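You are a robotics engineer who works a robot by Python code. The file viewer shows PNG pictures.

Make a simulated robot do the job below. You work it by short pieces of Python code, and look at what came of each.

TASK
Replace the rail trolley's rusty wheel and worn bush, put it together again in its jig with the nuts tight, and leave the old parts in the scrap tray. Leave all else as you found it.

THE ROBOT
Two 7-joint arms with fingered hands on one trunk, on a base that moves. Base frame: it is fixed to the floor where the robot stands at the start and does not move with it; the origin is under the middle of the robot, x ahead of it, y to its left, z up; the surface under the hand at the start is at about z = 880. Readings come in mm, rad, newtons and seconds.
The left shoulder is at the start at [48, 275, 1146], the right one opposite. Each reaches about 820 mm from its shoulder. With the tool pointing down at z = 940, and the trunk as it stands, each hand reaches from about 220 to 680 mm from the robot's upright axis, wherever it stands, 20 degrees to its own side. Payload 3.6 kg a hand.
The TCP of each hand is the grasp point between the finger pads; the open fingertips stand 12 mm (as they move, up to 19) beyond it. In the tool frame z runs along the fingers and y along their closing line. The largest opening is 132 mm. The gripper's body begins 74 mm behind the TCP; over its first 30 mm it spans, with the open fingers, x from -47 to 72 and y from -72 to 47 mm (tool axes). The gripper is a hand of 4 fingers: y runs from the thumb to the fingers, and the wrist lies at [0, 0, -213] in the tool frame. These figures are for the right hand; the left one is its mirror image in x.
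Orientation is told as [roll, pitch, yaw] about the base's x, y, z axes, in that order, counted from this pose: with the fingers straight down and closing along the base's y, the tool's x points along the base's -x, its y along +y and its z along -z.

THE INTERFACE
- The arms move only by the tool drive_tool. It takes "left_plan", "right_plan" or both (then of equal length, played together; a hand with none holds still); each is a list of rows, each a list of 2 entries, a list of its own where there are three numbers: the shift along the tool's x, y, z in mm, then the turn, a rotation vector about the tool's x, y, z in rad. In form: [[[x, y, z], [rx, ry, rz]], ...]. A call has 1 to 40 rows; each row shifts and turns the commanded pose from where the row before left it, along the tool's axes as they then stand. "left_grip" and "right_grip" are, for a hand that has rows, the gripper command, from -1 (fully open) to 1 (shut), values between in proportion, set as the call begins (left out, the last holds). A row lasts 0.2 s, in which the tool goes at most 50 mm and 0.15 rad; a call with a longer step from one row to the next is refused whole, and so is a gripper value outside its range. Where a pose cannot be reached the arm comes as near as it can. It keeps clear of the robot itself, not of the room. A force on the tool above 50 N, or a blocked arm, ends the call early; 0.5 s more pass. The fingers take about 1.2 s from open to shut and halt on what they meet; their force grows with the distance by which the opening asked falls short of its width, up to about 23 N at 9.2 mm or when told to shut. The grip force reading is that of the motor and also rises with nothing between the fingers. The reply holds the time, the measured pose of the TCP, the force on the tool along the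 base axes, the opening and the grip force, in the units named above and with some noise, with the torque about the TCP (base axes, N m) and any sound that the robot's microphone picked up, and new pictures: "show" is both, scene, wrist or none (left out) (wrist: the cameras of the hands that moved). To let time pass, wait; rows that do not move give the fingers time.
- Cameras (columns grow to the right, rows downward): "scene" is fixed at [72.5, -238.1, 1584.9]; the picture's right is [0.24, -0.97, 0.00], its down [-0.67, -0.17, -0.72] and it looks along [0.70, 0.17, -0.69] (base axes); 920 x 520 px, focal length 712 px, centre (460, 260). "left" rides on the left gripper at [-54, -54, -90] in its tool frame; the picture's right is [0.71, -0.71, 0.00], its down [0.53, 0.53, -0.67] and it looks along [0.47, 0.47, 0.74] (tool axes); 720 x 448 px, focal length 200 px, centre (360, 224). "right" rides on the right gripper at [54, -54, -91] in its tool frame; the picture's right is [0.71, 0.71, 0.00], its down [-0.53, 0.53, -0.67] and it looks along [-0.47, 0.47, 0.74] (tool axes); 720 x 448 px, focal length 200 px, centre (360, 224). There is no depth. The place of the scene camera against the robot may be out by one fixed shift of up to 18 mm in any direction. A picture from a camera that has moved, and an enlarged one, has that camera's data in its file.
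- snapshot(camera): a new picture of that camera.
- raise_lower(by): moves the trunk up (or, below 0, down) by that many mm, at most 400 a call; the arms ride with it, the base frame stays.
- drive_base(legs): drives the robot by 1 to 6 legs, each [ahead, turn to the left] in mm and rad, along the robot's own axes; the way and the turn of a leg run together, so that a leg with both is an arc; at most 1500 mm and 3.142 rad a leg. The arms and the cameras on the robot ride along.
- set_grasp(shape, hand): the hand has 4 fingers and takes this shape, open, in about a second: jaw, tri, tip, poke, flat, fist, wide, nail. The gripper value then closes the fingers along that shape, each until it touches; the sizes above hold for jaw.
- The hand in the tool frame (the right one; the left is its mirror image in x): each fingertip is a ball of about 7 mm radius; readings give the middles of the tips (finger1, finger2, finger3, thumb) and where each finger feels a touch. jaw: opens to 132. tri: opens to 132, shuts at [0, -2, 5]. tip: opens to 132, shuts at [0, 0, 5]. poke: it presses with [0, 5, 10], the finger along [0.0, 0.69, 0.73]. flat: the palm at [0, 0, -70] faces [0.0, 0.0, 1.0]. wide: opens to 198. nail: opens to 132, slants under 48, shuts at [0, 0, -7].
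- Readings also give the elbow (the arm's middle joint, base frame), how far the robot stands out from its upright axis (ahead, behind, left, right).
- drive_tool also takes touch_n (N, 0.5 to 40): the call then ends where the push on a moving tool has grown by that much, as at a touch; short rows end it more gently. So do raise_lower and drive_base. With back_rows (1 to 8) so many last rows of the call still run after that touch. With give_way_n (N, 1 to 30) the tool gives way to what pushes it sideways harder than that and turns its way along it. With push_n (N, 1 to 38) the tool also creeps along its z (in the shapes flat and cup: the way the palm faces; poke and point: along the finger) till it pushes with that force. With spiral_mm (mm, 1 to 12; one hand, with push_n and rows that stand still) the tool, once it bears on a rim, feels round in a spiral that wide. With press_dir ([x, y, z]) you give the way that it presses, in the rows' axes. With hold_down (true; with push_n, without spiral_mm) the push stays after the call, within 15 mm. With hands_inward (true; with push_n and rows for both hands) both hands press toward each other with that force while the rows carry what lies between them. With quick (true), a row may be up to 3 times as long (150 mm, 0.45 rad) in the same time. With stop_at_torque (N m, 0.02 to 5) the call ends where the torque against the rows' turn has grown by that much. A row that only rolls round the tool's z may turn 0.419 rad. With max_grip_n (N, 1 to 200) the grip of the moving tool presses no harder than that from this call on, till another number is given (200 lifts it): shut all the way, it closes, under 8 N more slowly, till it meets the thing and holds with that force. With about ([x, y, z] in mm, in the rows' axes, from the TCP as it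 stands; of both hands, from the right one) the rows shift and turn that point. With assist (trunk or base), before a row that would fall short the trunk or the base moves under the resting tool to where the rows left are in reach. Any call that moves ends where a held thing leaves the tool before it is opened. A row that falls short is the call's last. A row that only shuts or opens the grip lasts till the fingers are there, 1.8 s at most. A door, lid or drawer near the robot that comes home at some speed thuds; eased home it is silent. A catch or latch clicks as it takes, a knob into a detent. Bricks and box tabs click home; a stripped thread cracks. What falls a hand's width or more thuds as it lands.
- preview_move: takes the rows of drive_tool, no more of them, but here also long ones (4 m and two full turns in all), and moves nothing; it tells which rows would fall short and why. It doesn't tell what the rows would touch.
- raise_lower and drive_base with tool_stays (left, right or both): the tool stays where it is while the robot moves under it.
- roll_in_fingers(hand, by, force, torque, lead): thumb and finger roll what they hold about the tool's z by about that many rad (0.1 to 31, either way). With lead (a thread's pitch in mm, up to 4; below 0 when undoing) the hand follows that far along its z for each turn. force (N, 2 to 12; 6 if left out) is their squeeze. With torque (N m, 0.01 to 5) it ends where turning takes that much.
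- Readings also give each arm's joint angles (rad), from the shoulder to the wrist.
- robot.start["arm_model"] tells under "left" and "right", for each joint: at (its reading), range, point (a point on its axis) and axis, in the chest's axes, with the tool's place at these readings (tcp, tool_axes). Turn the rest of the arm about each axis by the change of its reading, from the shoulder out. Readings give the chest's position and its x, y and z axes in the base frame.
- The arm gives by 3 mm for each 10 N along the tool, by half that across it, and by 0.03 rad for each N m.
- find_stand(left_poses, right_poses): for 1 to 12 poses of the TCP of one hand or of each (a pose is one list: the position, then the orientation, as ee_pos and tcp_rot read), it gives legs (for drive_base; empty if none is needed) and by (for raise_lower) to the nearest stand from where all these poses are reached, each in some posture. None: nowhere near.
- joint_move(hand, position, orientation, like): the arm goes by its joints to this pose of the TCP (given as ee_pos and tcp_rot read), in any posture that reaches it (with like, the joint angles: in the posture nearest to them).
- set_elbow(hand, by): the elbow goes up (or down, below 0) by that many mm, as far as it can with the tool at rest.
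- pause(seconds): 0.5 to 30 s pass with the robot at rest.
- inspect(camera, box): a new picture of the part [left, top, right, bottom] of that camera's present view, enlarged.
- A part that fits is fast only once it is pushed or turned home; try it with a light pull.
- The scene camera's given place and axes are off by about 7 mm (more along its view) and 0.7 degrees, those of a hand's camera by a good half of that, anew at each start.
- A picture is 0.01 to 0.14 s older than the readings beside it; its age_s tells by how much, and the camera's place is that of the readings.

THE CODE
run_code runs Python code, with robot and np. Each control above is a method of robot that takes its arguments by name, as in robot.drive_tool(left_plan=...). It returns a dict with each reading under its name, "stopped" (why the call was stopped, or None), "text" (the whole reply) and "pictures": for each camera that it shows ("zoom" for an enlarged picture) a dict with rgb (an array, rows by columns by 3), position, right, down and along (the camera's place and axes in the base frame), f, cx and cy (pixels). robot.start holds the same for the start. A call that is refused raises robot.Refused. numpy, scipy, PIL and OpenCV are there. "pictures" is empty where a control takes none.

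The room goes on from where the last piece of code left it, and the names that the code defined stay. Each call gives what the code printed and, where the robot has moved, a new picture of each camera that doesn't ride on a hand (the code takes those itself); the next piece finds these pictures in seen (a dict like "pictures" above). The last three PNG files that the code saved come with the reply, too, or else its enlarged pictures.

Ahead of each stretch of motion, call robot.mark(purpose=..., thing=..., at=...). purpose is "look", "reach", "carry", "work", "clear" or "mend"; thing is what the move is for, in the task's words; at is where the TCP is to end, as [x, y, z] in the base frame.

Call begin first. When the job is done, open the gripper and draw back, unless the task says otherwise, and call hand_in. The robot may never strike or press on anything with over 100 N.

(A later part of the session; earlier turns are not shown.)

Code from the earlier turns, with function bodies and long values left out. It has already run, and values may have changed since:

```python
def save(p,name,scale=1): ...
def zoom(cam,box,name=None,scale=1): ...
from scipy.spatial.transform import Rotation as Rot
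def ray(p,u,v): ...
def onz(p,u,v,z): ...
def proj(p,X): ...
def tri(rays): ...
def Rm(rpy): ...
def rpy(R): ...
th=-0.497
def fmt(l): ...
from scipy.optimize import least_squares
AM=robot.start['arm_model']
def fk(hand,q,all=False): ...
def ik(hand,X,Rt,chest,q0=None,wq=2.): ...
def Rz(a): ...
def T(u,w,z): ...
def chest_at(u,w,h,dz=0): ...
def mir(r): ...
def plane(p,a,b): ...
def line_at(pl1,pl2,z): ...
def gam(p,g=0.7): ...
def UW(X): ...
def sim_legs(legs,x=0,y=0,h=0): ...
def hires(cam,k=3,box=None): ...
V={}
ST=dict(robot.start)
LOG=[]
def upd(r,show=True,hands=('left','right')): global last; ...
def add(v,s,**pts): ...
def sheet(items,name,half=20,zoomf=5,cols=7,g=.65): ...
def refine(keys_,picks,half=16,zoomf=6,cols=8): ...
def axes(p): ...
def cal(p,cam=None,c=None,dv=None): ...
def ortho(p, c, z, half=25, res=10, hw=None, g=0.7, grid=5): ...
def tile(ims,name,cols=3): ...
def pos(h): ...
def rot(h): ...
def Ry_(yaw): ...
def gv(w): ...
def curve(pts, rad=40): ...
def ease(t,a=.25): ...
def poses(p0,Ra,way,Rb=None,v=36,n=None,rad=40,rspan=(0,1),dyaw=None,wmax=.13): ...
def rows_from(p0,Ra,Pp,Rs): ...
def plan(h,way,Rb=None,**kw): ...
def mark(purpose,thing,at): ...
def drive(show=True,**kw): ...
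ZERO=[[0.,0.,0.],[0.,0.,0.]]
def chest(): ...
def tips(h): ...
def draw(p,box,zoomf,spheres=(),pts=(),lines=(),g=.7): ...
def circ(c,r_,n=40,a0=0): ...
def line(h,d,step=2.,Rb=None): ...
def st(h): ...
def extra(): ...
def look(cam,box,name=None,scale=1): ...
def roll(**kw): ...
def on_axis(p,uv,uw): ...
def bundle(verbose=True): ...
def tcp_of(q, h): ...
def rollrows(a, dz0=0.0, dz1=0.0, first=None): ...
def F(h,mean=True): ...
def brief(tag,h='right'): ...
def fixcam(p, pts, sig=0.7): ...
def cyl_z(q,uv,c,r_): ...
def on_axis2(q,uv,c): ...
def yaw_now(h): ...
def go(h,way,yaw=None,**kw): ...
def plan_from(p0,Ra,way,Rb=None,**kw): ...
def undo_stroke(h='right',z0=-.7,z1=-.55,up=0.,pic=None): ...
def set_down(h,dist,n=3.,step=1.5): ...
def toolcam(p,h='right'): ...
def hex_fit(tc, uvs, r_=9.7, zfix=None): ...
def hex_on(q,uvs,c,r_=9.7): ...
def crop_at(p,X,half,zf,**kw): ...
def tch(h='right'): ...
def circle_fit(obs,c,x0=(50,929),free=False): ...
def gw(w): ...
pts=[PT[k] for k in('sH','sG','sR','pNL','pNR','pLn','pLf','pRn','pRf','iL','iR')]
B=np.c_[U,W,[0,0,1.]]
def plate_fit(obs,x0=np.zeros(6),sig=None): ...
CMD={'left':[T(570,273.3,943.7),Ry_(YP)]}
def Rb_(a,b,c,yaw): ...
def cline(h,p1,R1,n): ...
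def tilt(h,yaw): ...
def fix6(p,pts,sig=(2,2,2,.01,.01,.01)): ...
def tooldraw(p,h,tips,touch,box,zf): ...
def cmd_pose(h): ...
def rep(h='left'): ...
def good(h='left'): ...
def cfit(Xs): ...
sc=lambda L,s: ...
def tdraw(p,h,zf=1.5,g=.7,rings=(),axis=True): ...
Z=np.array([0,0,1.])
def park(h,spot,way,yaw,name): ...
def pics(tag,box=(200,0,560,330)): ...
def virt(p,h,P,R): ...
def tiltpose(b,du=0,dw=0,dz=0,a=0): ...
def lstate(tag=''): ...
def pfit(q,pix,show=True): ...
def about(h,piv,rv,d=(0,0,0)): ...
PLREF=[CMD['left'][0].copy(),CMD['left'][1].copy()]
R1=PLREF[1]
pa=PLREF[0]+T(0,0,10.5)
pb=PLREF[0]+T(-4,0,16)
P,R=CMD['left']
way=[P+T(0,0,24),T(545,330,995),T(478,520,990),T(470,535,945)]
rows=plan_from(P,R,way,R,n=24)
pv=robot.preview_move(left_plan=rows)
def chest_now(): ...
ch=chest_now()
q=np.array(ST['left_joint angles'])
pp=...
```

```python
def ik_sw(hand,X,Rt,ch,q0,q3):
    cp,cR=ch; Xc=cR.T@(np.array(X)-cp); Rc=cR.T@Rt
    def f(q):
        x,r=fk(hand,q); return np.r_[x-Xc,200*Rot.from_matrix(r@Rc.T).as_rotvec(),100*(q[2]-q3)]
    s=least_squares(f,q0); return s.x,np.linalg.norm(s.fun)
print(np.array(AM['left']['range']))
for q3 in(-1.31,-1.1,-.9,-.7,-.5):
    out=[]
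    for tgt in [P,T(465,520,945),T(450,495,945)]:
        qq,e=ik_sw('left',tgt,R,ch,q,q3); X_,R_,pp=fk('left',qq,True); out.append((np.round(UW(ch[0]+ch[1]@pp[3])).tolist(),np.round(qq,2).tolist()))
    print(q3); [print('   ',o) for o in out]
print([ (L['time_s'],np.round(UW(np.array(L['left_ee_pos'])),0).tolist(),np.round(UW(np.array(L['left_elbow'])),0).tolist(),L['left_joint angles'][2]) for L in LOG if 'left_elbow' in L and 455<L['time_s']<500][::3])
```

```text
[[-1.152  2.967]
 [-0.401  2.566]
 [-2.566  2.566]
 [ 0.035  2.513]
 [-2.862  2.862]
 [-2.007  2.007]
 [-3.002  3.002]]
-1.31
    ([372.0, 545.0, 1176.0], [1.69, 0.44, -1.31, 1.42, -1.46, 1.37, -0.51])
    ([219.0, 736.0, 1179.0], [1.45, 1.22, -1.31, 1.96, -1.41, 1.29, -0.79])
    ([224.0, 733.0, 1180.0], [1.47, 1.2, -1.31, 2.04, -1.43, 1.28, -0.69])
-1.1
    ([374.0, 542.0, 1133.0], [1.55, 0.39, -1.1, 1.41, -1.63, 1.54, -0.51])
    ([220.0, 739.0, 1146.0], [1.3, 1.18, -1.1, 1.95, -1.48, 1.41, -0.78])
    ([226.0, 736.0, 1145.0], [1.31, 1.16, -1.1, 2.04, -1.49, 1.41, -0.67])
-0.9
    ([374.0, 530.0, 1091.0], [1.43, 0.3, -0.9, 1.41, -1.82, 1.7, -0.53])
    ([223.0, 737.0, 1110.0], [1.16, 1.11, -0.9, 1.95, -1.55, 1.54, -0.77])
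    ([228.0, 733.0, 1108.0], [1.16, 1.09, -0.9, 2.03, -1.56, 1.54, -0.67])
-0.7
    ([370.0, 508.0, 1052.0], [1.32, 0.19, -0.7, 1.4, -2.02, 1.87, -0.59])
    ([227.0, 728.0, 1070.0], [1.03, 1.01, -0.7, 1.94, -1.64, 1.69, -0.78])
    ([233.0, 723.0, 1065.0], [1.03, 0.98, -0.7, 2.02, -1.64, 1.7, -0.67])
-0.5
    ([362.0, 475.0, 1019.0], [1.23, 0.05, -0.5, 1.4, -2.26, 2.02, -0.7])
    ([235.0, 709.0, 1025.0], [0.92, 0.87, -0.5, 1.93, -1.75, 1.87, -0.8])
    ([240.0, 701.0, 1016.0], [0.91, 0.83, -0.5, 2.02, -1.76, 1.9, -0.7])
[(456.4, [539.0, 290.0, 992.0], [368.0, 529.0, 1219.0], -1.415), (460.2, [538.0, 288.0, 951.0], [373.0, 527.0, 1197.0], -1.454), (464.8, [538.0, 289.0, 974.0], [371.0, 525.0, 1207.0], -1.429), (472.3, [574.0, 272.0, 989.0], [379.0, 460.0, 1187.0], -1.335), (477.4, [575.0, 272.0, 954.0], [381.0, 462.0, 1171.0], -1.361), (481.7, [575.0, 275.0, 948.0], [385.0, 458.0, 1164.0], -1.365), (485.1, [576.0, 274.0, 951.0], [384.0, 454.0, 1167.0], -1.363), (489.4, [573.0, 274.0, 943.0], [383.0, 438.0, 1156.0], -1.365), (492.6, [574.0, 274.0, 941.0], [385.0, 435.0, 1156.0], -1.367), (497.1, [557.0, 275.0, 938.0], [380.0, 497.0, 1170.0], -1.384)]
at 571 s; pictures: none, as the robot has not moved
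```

```python
for q3 in(-1.35,-1.6,-1.85):
    print(q3)
    for tgt in [P,T(465,520,945),T(450,495,945),T(420,420,980),T(400,360,990),T(500,520,945)]:
        qq,e=ik_sw('left',tgt,R,ch,q,q3); X_,R_,pp=fk('left',qq,True); print('   ',UW(tgt),np.round(UW(ch[0]+ch[1]@pp[3])).tolist(),np.round(qq,2).tolist(),round(e,2))
s=robot.snapshot(camera='scene')['pictures']['scene']; print(UW(np.array(s['position'])))
```

```text
-1.35
    [560.551 273.86  967.734] [371.0, 544.0, 1184.0] [1.72, 0.45, -1.35, 1.42, -1.42, 1.34, -0.51] 0.0
    [465. 520. 945.] [219.0, 735.0, 1184.0] [1.48, 1.22, -1.35, 1.96, -1.4, 1.27, -0.8] 0.0
    [450. 495. 945.] [224.0, 732.0, 1186.0] [1.5, 1.2, -1.35, 2.04, -1.42, 1.26, -0.69] 0.0
    [420. 420. 980.] [255.0, 705.0, 1214.0] [1.65, 1.1, -1.35, 2.18, -1.38, 1.27, -0.41] 0.0
    [400. 360. 990.] [290.0, 669.0, 1228.0] [1.74, 0.95, -1.35, 2.22, -1.38, 1.26, -0.2] 0.0
    [500. 520. 945.] [243.0, 721.0, 1179.0] [1.49, 1.13, -1.35, 1.8, -1.39, 1.29, -0.86] 0.0
-1.6
    [560.551 273.86  967.734] [363.0, 532.0, 1232.0] [1.89, 0.47, -1.6, 1.42, -1.2, 1.15, -0.57] 0.0
    [465. 520. 945.] [220.0, 726.0, 1220.0] [1.67, 1.23, -1.6, 1.96, -1.31, 1.13, -0.83] 0.0
    [450. 495. 945.] [224.0, 723.0, 1223.0] [1.69, 1.22, -1.6, 2.04, -1.35, 1.12, -0.72] 0.0
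    [420. 420. 980.] [249.0, 693.0, 1257.0] [1.85, 1.11, -1.6, 2.18, -1.31, 1.11, -0.45] 0.0
    [400. 360. 990.] [277.0, 654.0, 1279.0] [1.96, 0.97, -1.6, 2.22, -1.3, 1.07, -0.24] 0.0
    [500. 520. 945.] [244.0, 713.0, 1216.0] [1.67, 1.14, -1.6, 1.81, -1.28, 1.15, -0.89] 0.0
-1.85
    [560.551 273.86  967.734] [353.0, 508.0, 1274.0] [2.06, 0.44, -1.85, 1.42, -0.95, 0.98, -0.67] 0.0
    [465. 520. 945.] [222.0, 712.0, 1254.0] [1.86, 1.21, -1.85, 1.95, -1.22, 1.01, -0.87] 0.0
    [450. 495. 945.] [226.0, 708.0, 1259.0] [1.89, 1.2, -1.85, 2.04, -1.26, 0.98, -0.76] 0.0
    [420. 420. 980.] [243.0, 673.0, 1298.0] [2.06, 1.09, -1.85, 2.17, -1.21, 0.95, -0.51] 0.0
    [400. 360. 990.] [264.0, 628.0, 1327.0] [2.17, 0.94, -1.85, 2.22, -1.18, 0.88, -0.32] 0.0
    [500. 520. 945.] [246.0, 698.0, 1251.0] [1.85, 1.12, -1.85, 1.8, -1.17, 1.02, -0.95] 0.0
[ 177.253 -174.727 1584.9  ]
at 571 s; pictures: none, as the robot has not moved
```

```python
def cplan(h,way,R1=None,**kw):
    P,R=CMD[h]; R1=R if R1 is None else R1
    rows=plan_from(P,R,way,R1,**kw); CMD[h]=[np.array(way[-1],float),R1.copy()]; return rows
P,R=CMD['left']
LWAIT=T(400,365,968)
mark('carry','red plate',LWAIT)
drive(False,left_plan=cplan('left',[P+T(0,0,26),T(430,348,992),LWAIT],n=18,rad=25))
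lstate(); print(UW(np.array(ST['left_elbow'])))
V['Ls7']=hires('left',4,(200,0,560,330)); draw(V['Ls7'],(0,0,1440,1320),.6,g=.6).save('a.png')
V['S7']=look('scene',[340,235,460,345]); draw(V['S7'],(0,0,V['S7']['rgb'].shape[1],V['S7']['rgb'].shape[0]),2,pts=pts,g=.6).save('b.png')
V['R7']=hires('right',3); draw(V['R7'],(0,0,2160,1344),.8,g=.6).save('c.png')
```

```text
t 575.4 uwz [400.772 365.39  967.9  ] tilt [-0.164 -0.095  0.003] F [-0.095  0.176 -7.1  ] Fi [-0.095  0.176 -7.1  ] M [0.01 0.15 0.  ] w 62.1 gf 18.6 
     [[-73.2, 0.2, 1.2], [0.0, 6.4, -2.2], [61.8, -0.3, 1.6], [0.5, -23.4, 0.9]] [[-72.8, 0.1, -4.4], [-0.3, 17.7, -10.0], [67.8, 0.1, -21.2], [-0.3, -20.3, -3.3]]
[ 291.722  675.289 1188.   ]
at 575 s; pictures: scene, a.png, b.png, c.png
```

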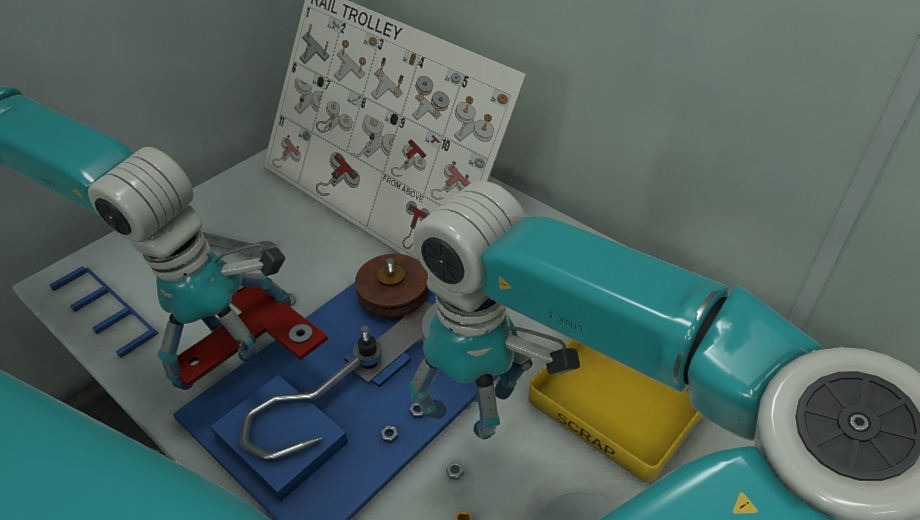

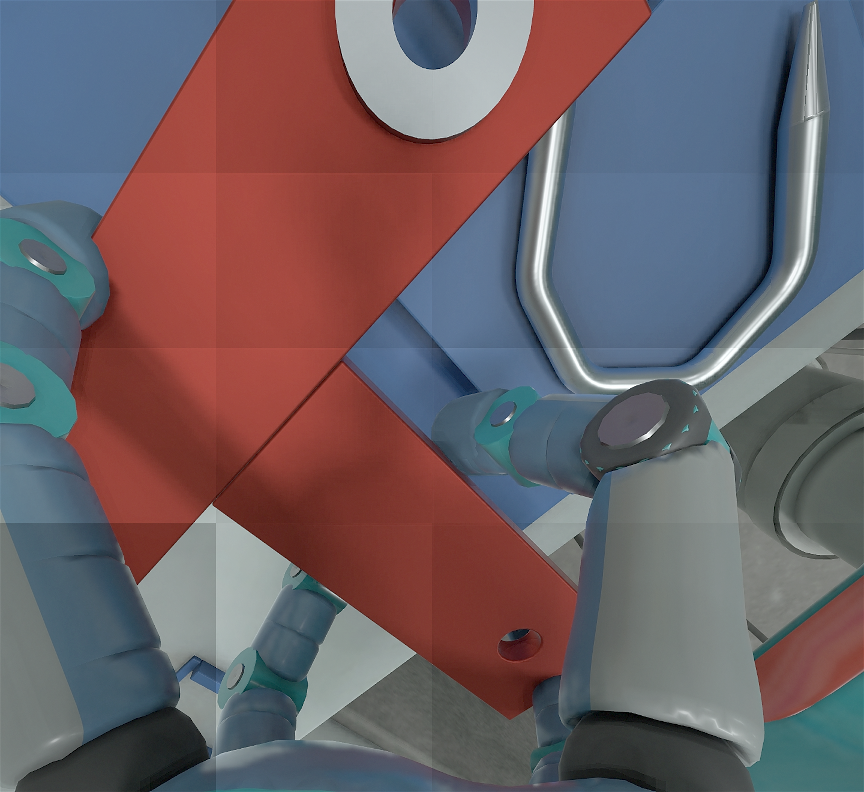

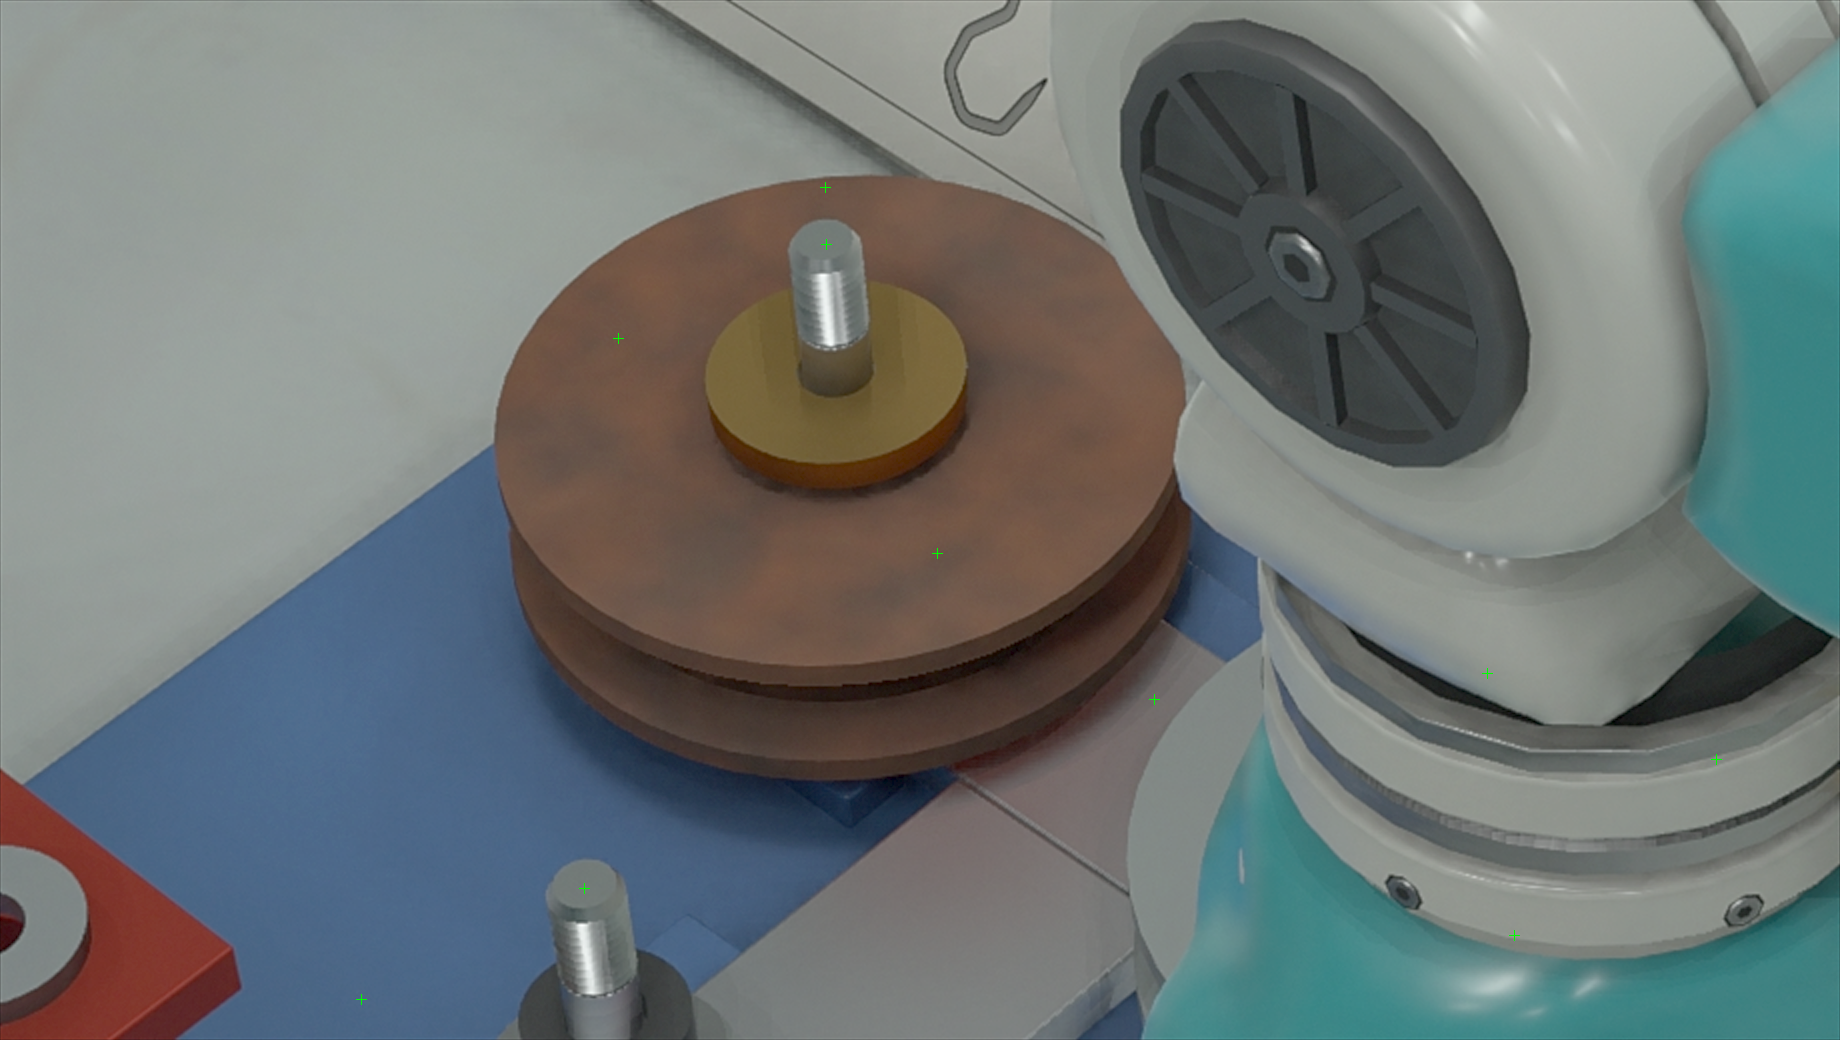

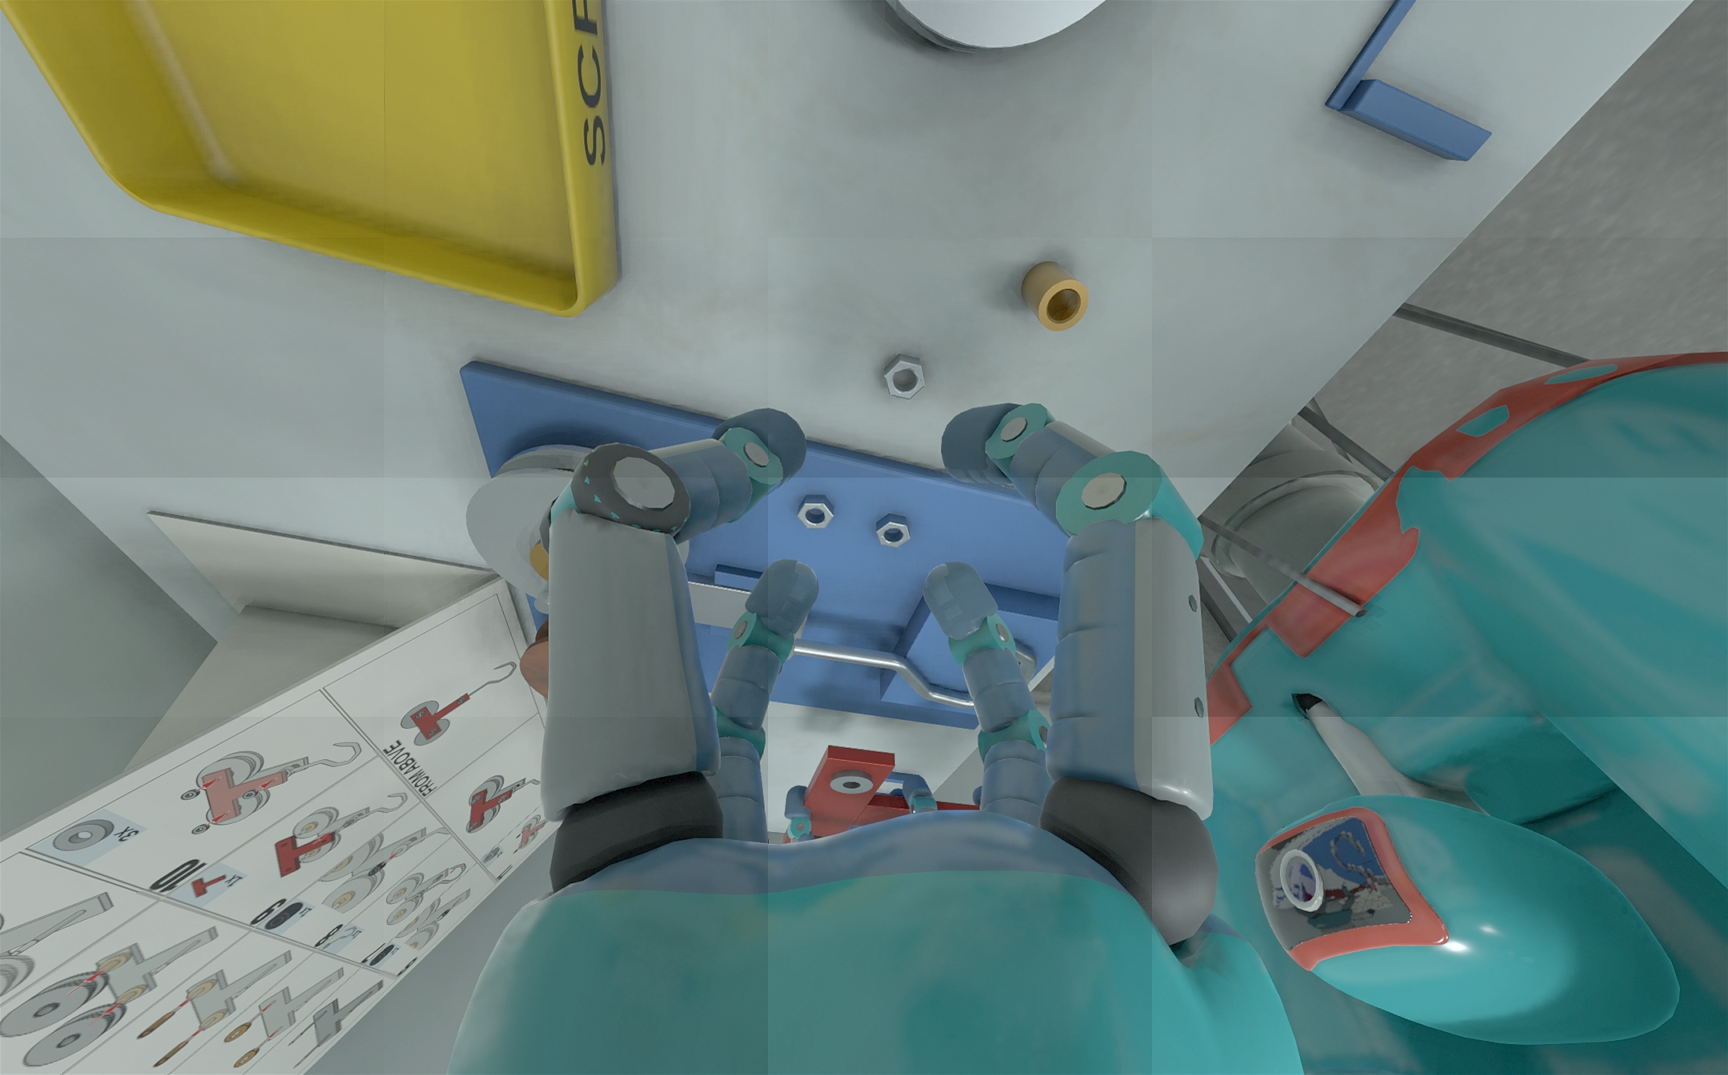

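```python
q=cal(V['S7']); sr=T(615.8,333.3,961.35)
h2=lambda *uv:(uv[0]/2,uv[1]/2)
Xt=onz(q,*h2(825,241),961.35); Xh=onz(q,*h2(586,884),961.35); print('rusty stud',UW(Xt),'hook stud',UW(Xh))
def rz(uvs,x0,free=False): return circle_fit([(q,h2(*uv)) for uv in uvs],Xt,x0,free)
print('top face',rz([(495,435),(870,176),(815,666),(620,245),(1100,240),(1100,578),(600,600)],(48,929)))
print('washer top',rz([(706,378),(967,368),(830,463),(760,300),(930,298)],(18,936)))
for nm,uv,r_ in [('flange bottom',(815,686),48),('lower flange top',(820,762),48),('wheel bottom',(820,780),48),('washer bottom',(832,489),18)]:
    s_=least_squares(lambda z:np.linalg.norm(onz(q,*h2(*uv),z[0])[:2]-Xt[:2])-r_,[925.]); print(nm,s_.x)
def pcheck(show=True):
    p=hires('left',4,(300,0,500,112)); a=np.asarray(p['rgb']).astype(float); red=(a[...,0]>1.7*a[...,1])&(a[...,0]>30)
    ys,xs=np.nonzero(red[:200]); cx=np.percentile(xs,99.98)
    e=[np.nonzero(red[y])[0].max() for y in (150,300,440)]
    row=np.nonzero(~red[60,120:560])[0]+120; col=np.nonzero(~red[:300,322])[0]
    out=(round(cx+400),[int(v+400) for v in e],'washer x',int(row.min()+400),int(row.max()+400),'y',int(col.max()))
    if show: print('plate in hand',out)
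    return out
pcheck()
a=np.asarray(V['Lref']['rgb']).astype(float)[:448,400:1200]; red=(a[...,0]>1.7*a[...,1])&(a[...,0]>30); ys,xs=np.nonzero(red[:200]); row=np.nonzero(~red[60,120:560])[0]+120
print('ref',np.percentile(xs,99.98)+400,[np.nonzero(red[y])[0].max()+400 for y in (150,300,440)],row.min()+400,row.max()+400,np.nonzero(~red[:300,322])[0].max())
P,R=cmd_pose('right'); print(UW(P),UW(pos('right')),yaw_now('right'))
```

```text
rusty stud [615.647 333.988 961.35 ] hook stud [516.208 273.732 961.35 ]
top face (array([ 47.975, 928.702]), array([ 0.16, -0.25, -0.02,  0.09,  0.21,  0.99, -1.18]))
washer top (array([ 18.088, 937.073]), array([ 0.18, -0.43,  0.15,  0.07,  0.02]))
flange bottom [924.807]
lower flange top [909.61]
wheel bottom [905.953]
washer bottom [931.768]
plate in hand (1084, [973, 837, 710], 'washer x', 563, 881, 'y', 238)
ref 1087.0 [np.int64(975), np.int64(838), np.int64(711)] 550 884 237
[ 500.59    96.292 1008.75 ] [ 500.723   96.176 1008.1  ] 0.556
at 575 s; pictures: scene, 1115_zoom.png, 1116_zoom.png
```

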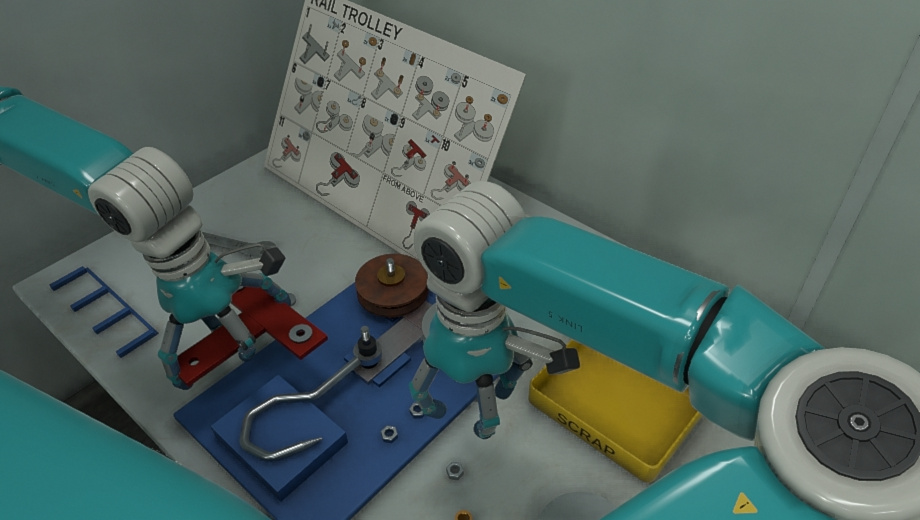

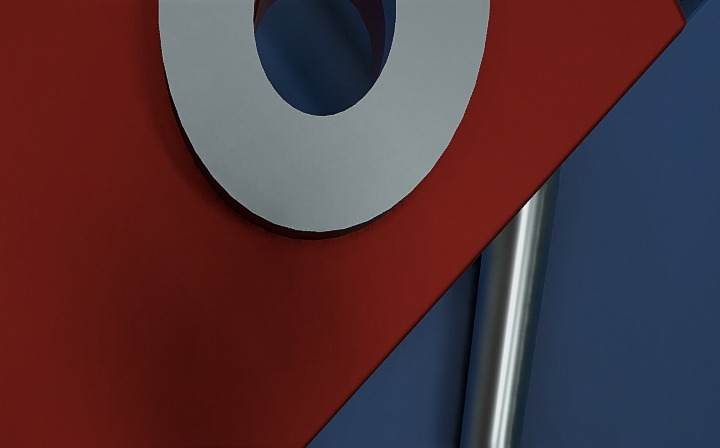

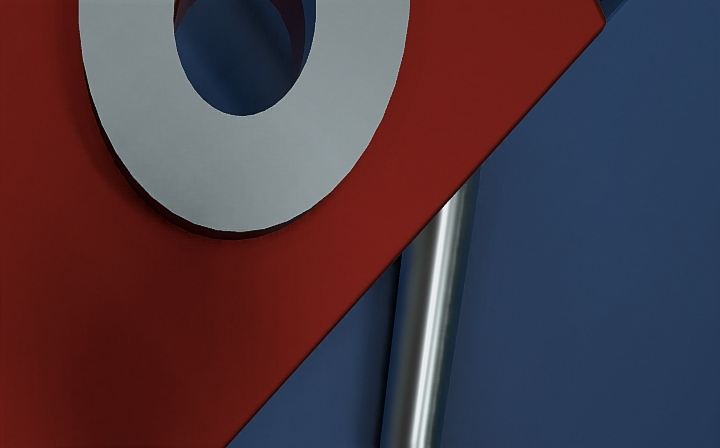

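```python
SR=T(615.7,333.8,0); YW=th+np.pi/4
CMD['right']=[P.copy(),Ry_(yaw_now('right'))] ; CMD['right'][1]=R.copy()
CMD['right']=[pos('right')*0+P,rot('right').copy()]
mark('reach','rusty wheel',SR+Z*923.3)
drive(False,right_plan=cplan('right',[T(600,300,1005),SR+Z*985],Ry_(YW),n=11,rad=30),right_grip=gv(114),max_grip_n=17)
def rstate(tag='',yaw=None):
    h='right'; yaw=yaw_now(h) if yaw is None else yaw
    print(tag,'t',ST['time_s'],'uwz',np.round(UW(pos(h)),1),'cmd',np.round(UW(CMD[h][0]),1),'tilt',np.round(tilt(h,yaw),3),'F',np.round(F(h),1),'M',np.round(B.T@np.array(ST[h+'_moment']),2),'w',ST[h+'_grip_width'],'gf',ST[h+'_finger_force'],'j7',ST[h+'_joint angles'][6],last['stopped'] or '')
    print('    ',ST[h+'_fingertips'],last.get(h+'_touch'))
rstate(yaw=YW); print(UW(cmd_pose('right')[0]))
V['R8']=hires('right',4,(220,60,500,300)); q=V['R8']
draw(q,(0,0,1120,960),1.2,pts=[SR+Z*961.35],lines=[circ(SR+Z*928.7,48),circ(SR+Z*936.9,18),circ(SR+Z*961.35,4)],g=.6).save('a.png')
pcheck(); lstate()
```

```text
t 578.1 uwz [617.9 333.4 984.8] cmd [615.7 333.8 985. ] tilt [0.001 0.006 0.002] F [1.2 0.4 0.5] M [ 0.04 -0.01  0.03] w 113.7 gf 0.0 j7 1.988 
     [[64.0, 0.3, 4.2], [0.4, 64.1, 4.7], [-64.0, 0.0, 5.7], [-0.2, -63.8, 5.1]] None
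[615.96  333.671 984.926]
plate in hand (1082, [973, 838, 712], 'washer x', 563, 881, 'y', 239)
 t 578.1 uwz [400.501 365.471 967.6  ] tilt [-0.164 -0.095  0.003] F [ 0.103 -0.399 -6.6  ] Fi [ 0.103 -0.399 -6.6  ] M [ 0.05  0.19 -0.01] w 61.7 gf 18.8 
     [[-72.0, 0.4, 0.0], [0.0, 6.4, -2.2], [62.6, -0.1, 0.8], [0.5, -23.4, 0.9]] [[-72.6, -0.2, -4.1], [0.4, 17.7, -10.5], [68.2, 0.3, -21.5], [0.1, -20.4, -3.0]]
at 578 s; pictures: scene, a.png
```

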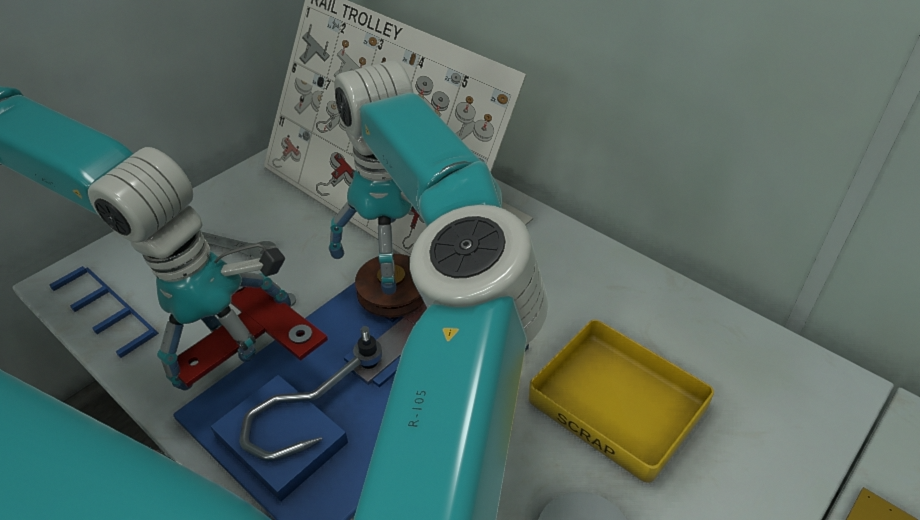

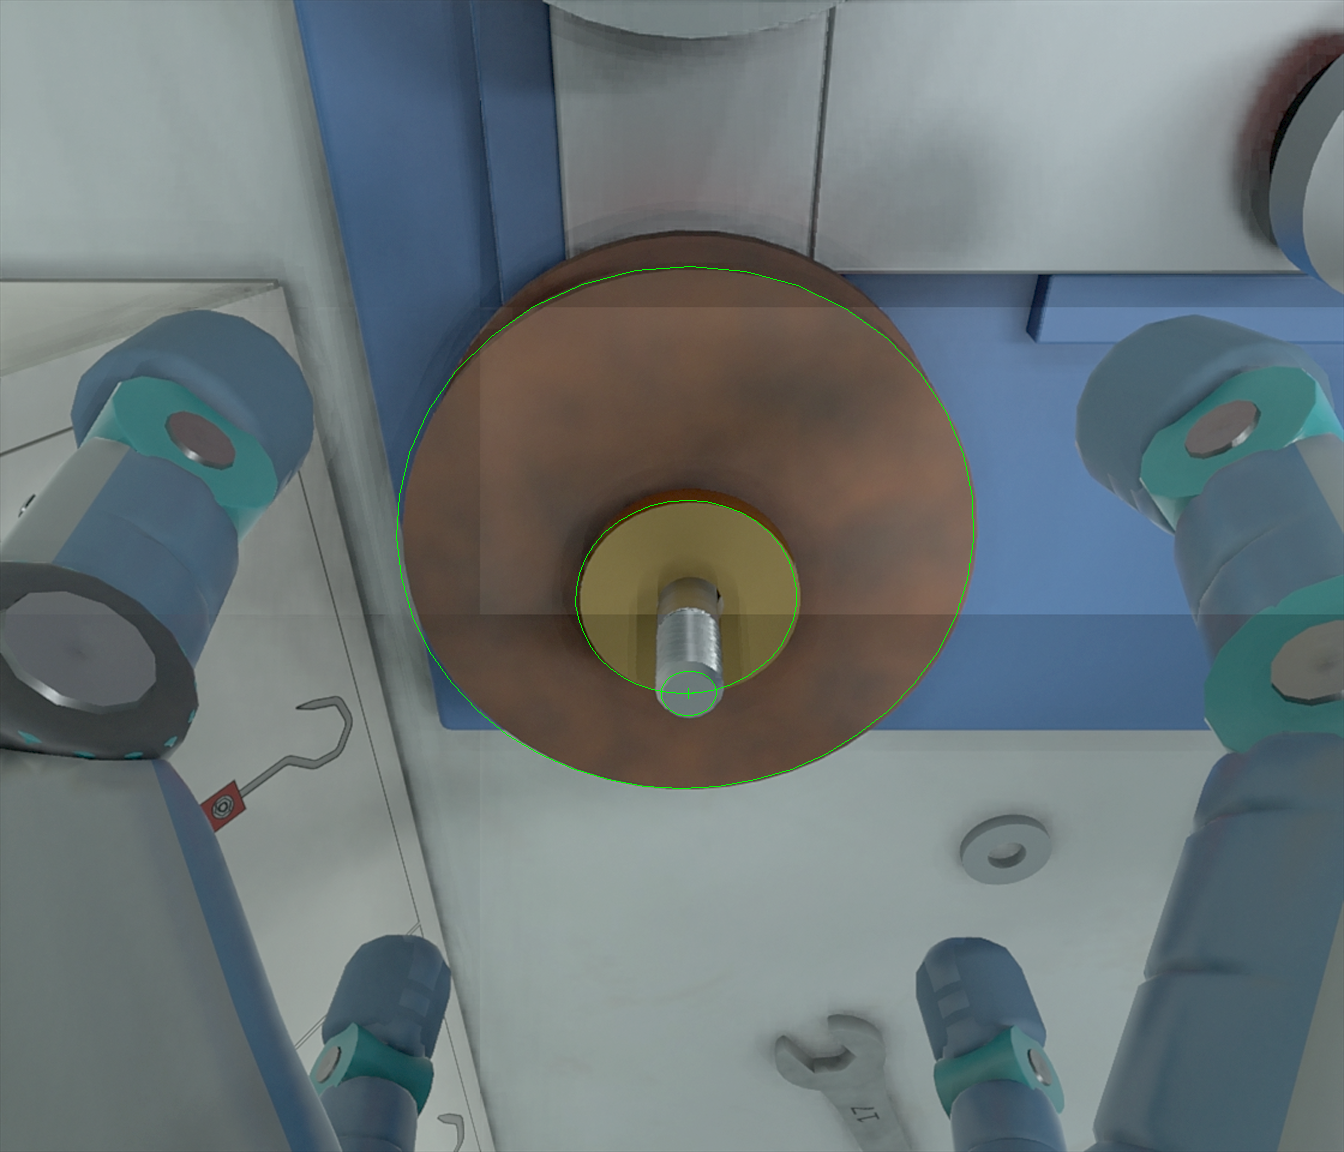

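```python
Pt,Rt=tcp_of(cal(V['R8']),'right'); print('tcp by camera',UW(Pt))
off=Pt-CMD['right'][0]; off[2]=0; off=np.clip(off,-1.5,1.5)
drive(False,right_plan=cplan('right',[SR-off*.7+Z*923.3],n=6))
rstate(yaw=YW)
drive(False,right_plan=[ZERO]*5,right_grip=gv(56),max_grip_n=17)
rstate(yaw=YW)
V['R9']=hires('right',3); tooldraw(V['R9'],'right',ST['right_fingertips'],last.get('right_touch') or [],(400,0,1800,1100),1).save('a.png')
V['S9']=look('scene',[330,225,450,345]); draw(V['S9'],(0,0,920,520),1.5,g=.6).save('b.png')
```

```text
tcp by camera [616.156 333.808 984.652]
 t 579.8 uwz [615.7 334.5 923.7] cmd [615.4 333.8 923.3] tilt [0.003 0.004 0.002] F [-0.2 -0.5 -0.2] M [ 0.02 -0.01 -0.01] w 113.7 gf 0.0 j7 2.009 
     [[64.0, 0.3, 4.2], [0.4, 64.1, 4.7], [-64.0, 0.0, 5.7], [-0.2, -63.8, 5.1]] None
 t 582.1 uwz [615.4 333.7 923.4] cmd [615.4 333.8 923.3] tilt [0.001 0.006 0.002] F [-0.7  0.6 -0.2] M [ 0.01 -0.03  0.02] w 80.7 gf 16.9 j7 2.009 
     [[44.3, 0.4, 5.2], [-0.5, 46.4, 4.1], [-45.9, -0.1, 5.0], [0.4, -48.5, 4.5]] [[46.7, -1.7, 3.7], [-1.7, 46.8, 3.8], [-45.9, 2.0, 4.6], [0.2, -47.3, -3.8]]
at 582 s; pictures: scene, a.png, b.png
```

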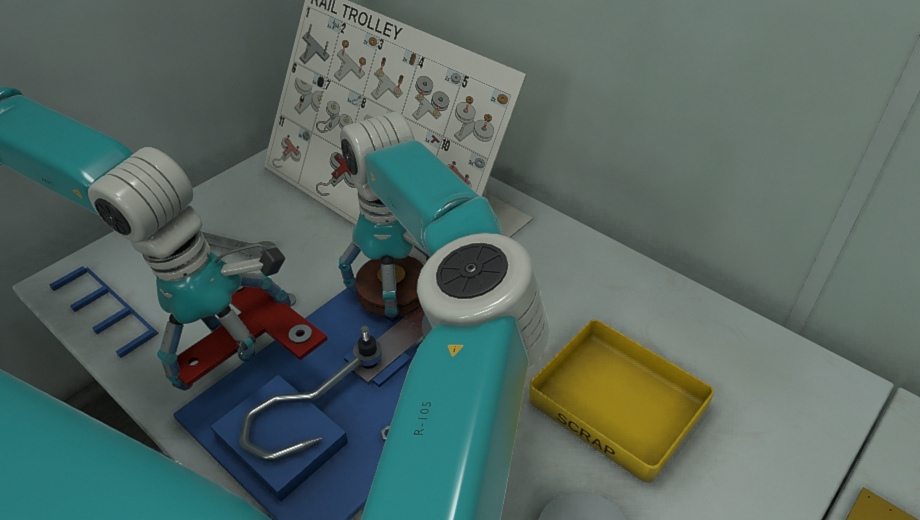

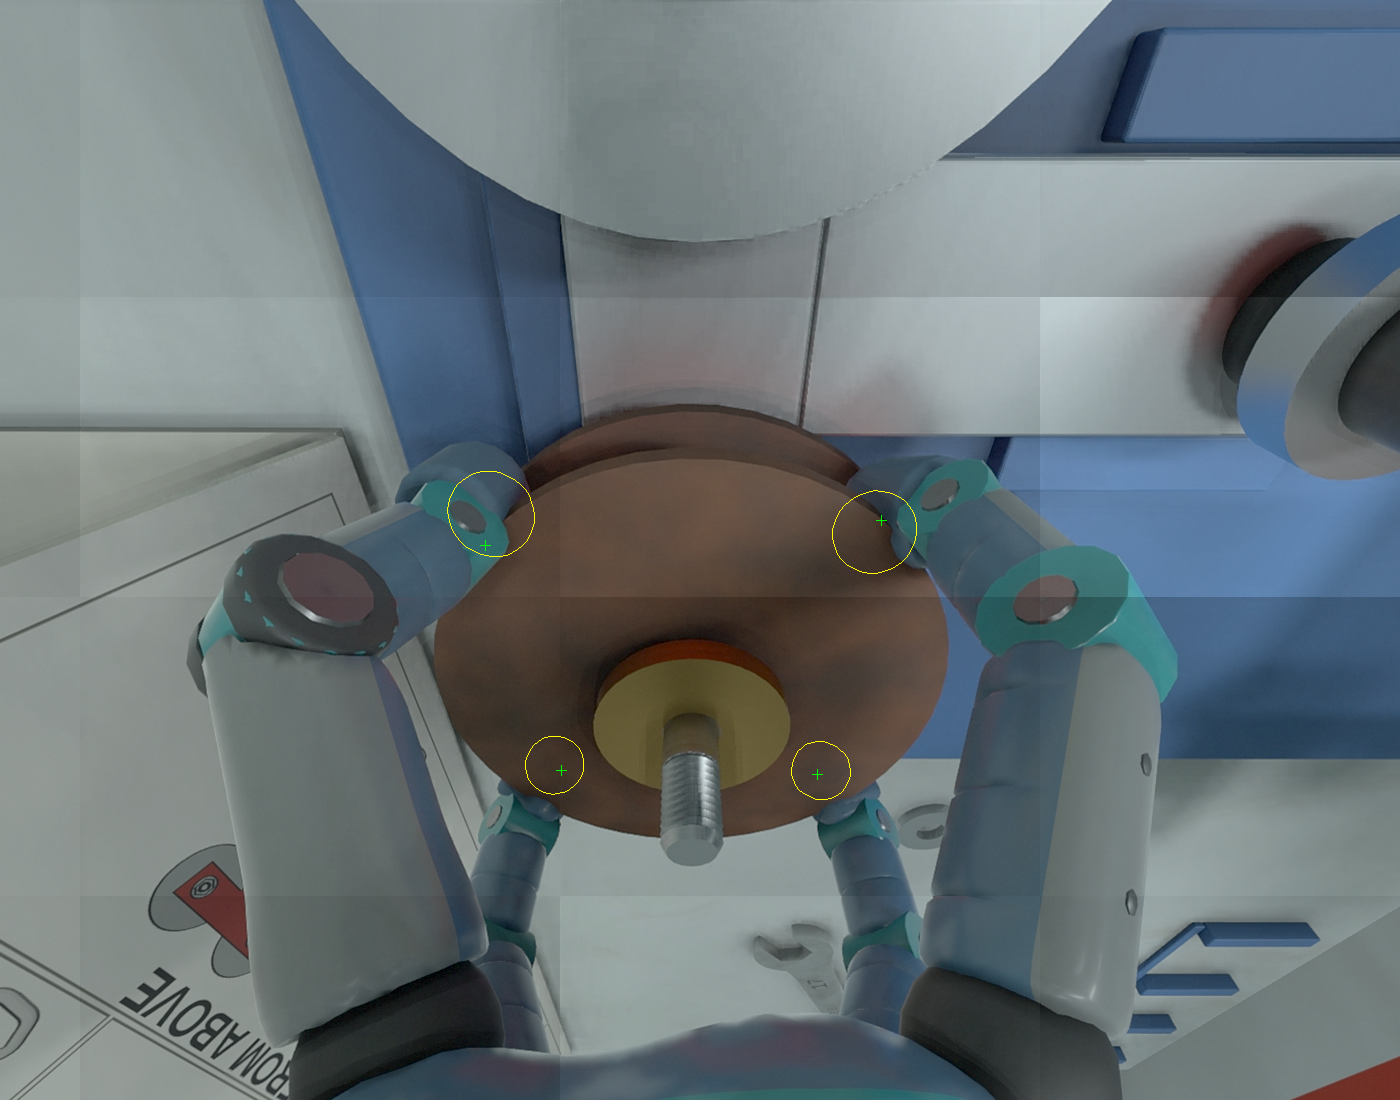

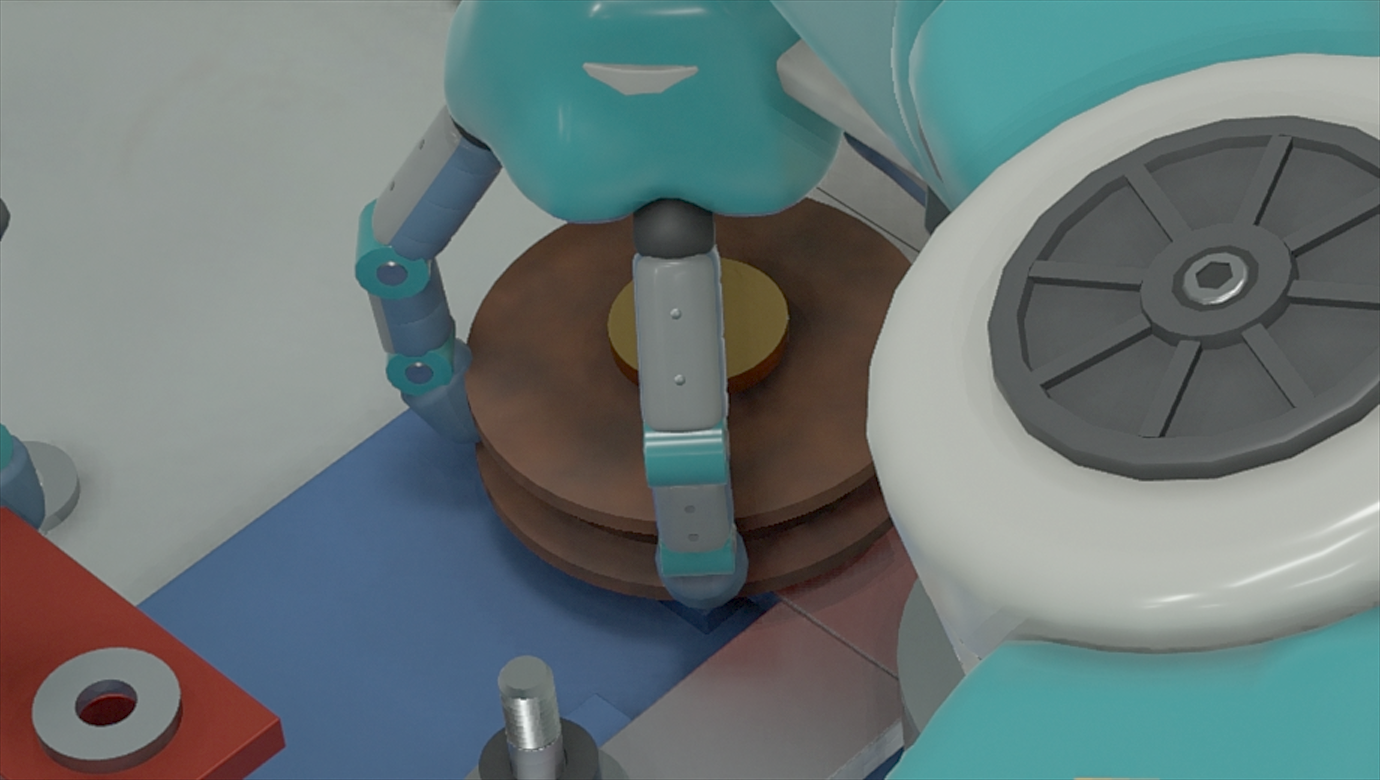

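```python
P=CMD['right'][0].copy(); WREF=P.copy()
mark('carry','rusty wheel',P+Z*70)
drive(False,right_plan=cline('right',P+Z*10,Ry_(YW),4)+[ZERO]*2)
rstate(yaw=YW)
f0=F('right')
V['R10']=hires('right',3); tooldraw(V['R10'],'right',ST['right_fingertips'],last.get('right_touch') or [],(400,0,1800,1100),.8).save('a.png')
V['S10']=look('scene',[330,225,450,345]); draw(V['S10'],(0,0,920,520),1.2,g=.6).save('b.png')
```

```text
t 584.5 uwz [615.8 333.5 934.2] cmd [615.4 333.8 933.3] tilt [0.001 0.006 0.002] F [ -0.    0.1 -10. ] M [0.03 0.01 0.01] w 80.7 gf 16.9 j7 2.014 
     [[44.3, 0.4, 5.2], [-0.5, 46.4, 4.1], [-45.9, -0.1, 5.0], [0.4, -48.5, 4.5]] [[45.6, -2.2, 4.0], [-1.5, 46.8, 4.2], [-45.8, 2.2, 3.8], [0.5, -46.8, -2.4]]
at 585 s; pictures: scene, a.png, b.png
```

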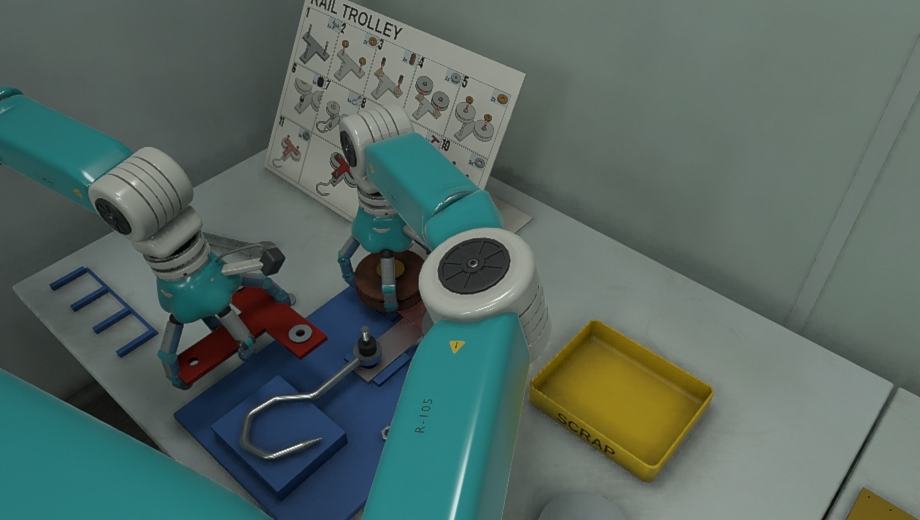

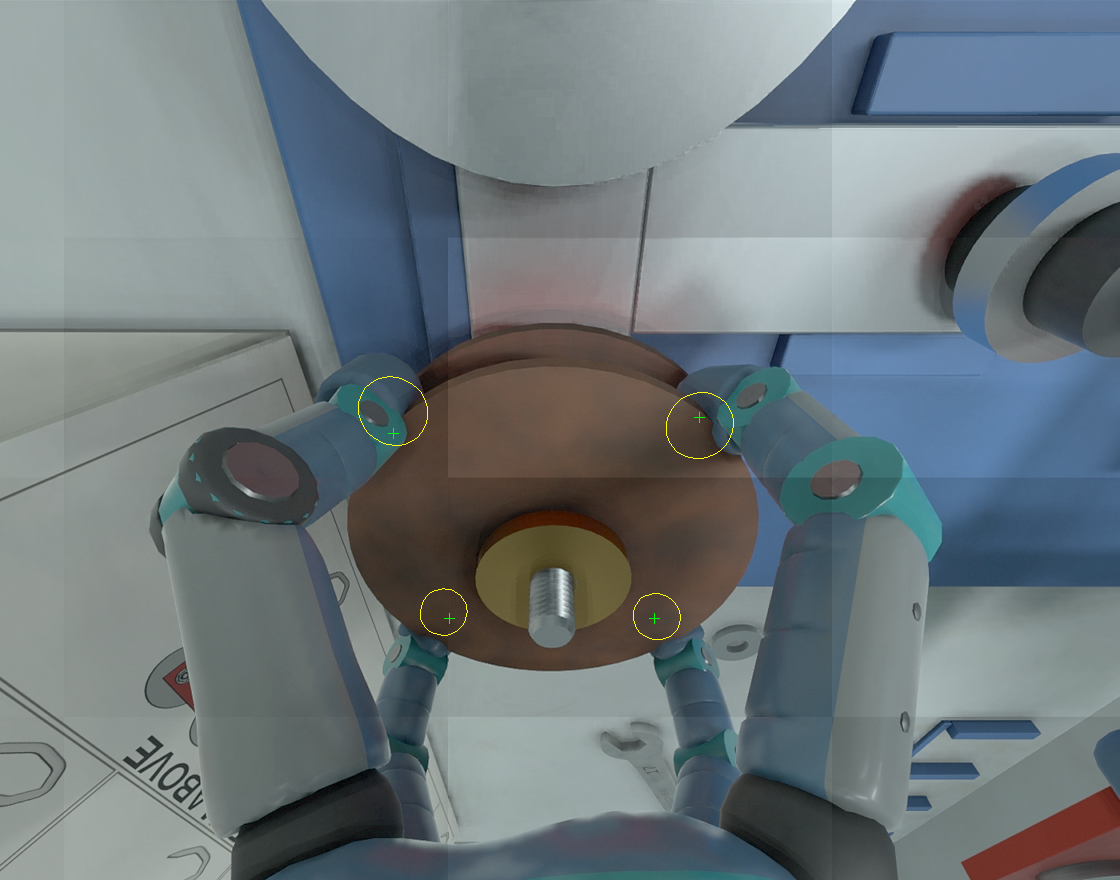

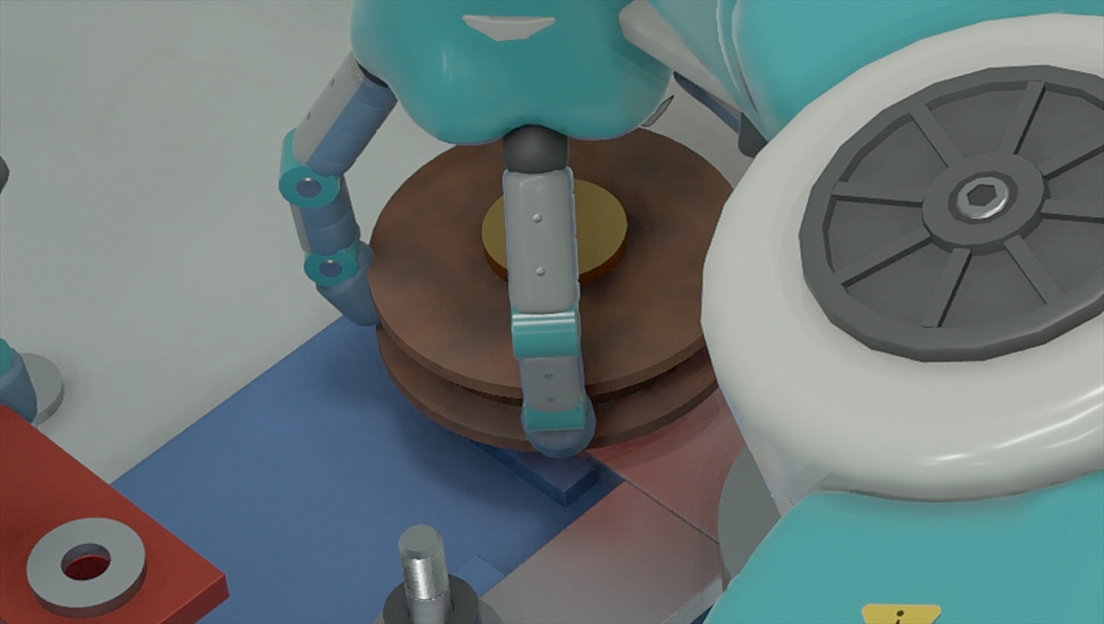

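```python
drive(False,right_plan=cline('right',WREF+Z*70,Ry_(YW),12),touch_n=6)
rstate(yaw=YW)
V['R11']=hires('right',3); tooldraw(V['R11'],'right',ST['right_fingertips'],last.get('right_touch') or [],(400,0,1800,1100),.8).save('a.png')
V['S11']=look('scene',[330,225,450,345]); draw(V['S11'],(0,0,920,520),2,g=.6).save('b.png')
pcheck()
```

```text
t 587.4 uwz [615.5 334.7 993.7] cmd [615.4 333.8 993.3] tilt [0.004 0.005 0.002] F [ 1.1 -0.3 -9.5] M [ 0.   -0.01  0.04] w 80.7 gf 16.7 j7 1.988 
     [[44.3, 0.4, 5.2], [-0.5, 46.4, 4.1], [-45.9, -0.1, 5.0], [0.4, -48.5, 4.5]] [[46.2, -2.7, 4.3], [-2.1, 46.8, 4.0], [-46.2, 2.5, 3.9], [1.0, -47.6, -3.2]]
plate in hand (1086, [981, 845, 717], 'washer x', 565, 885, 'y', 244)
at 587 s; pictures: scene, a.png, b.png
```

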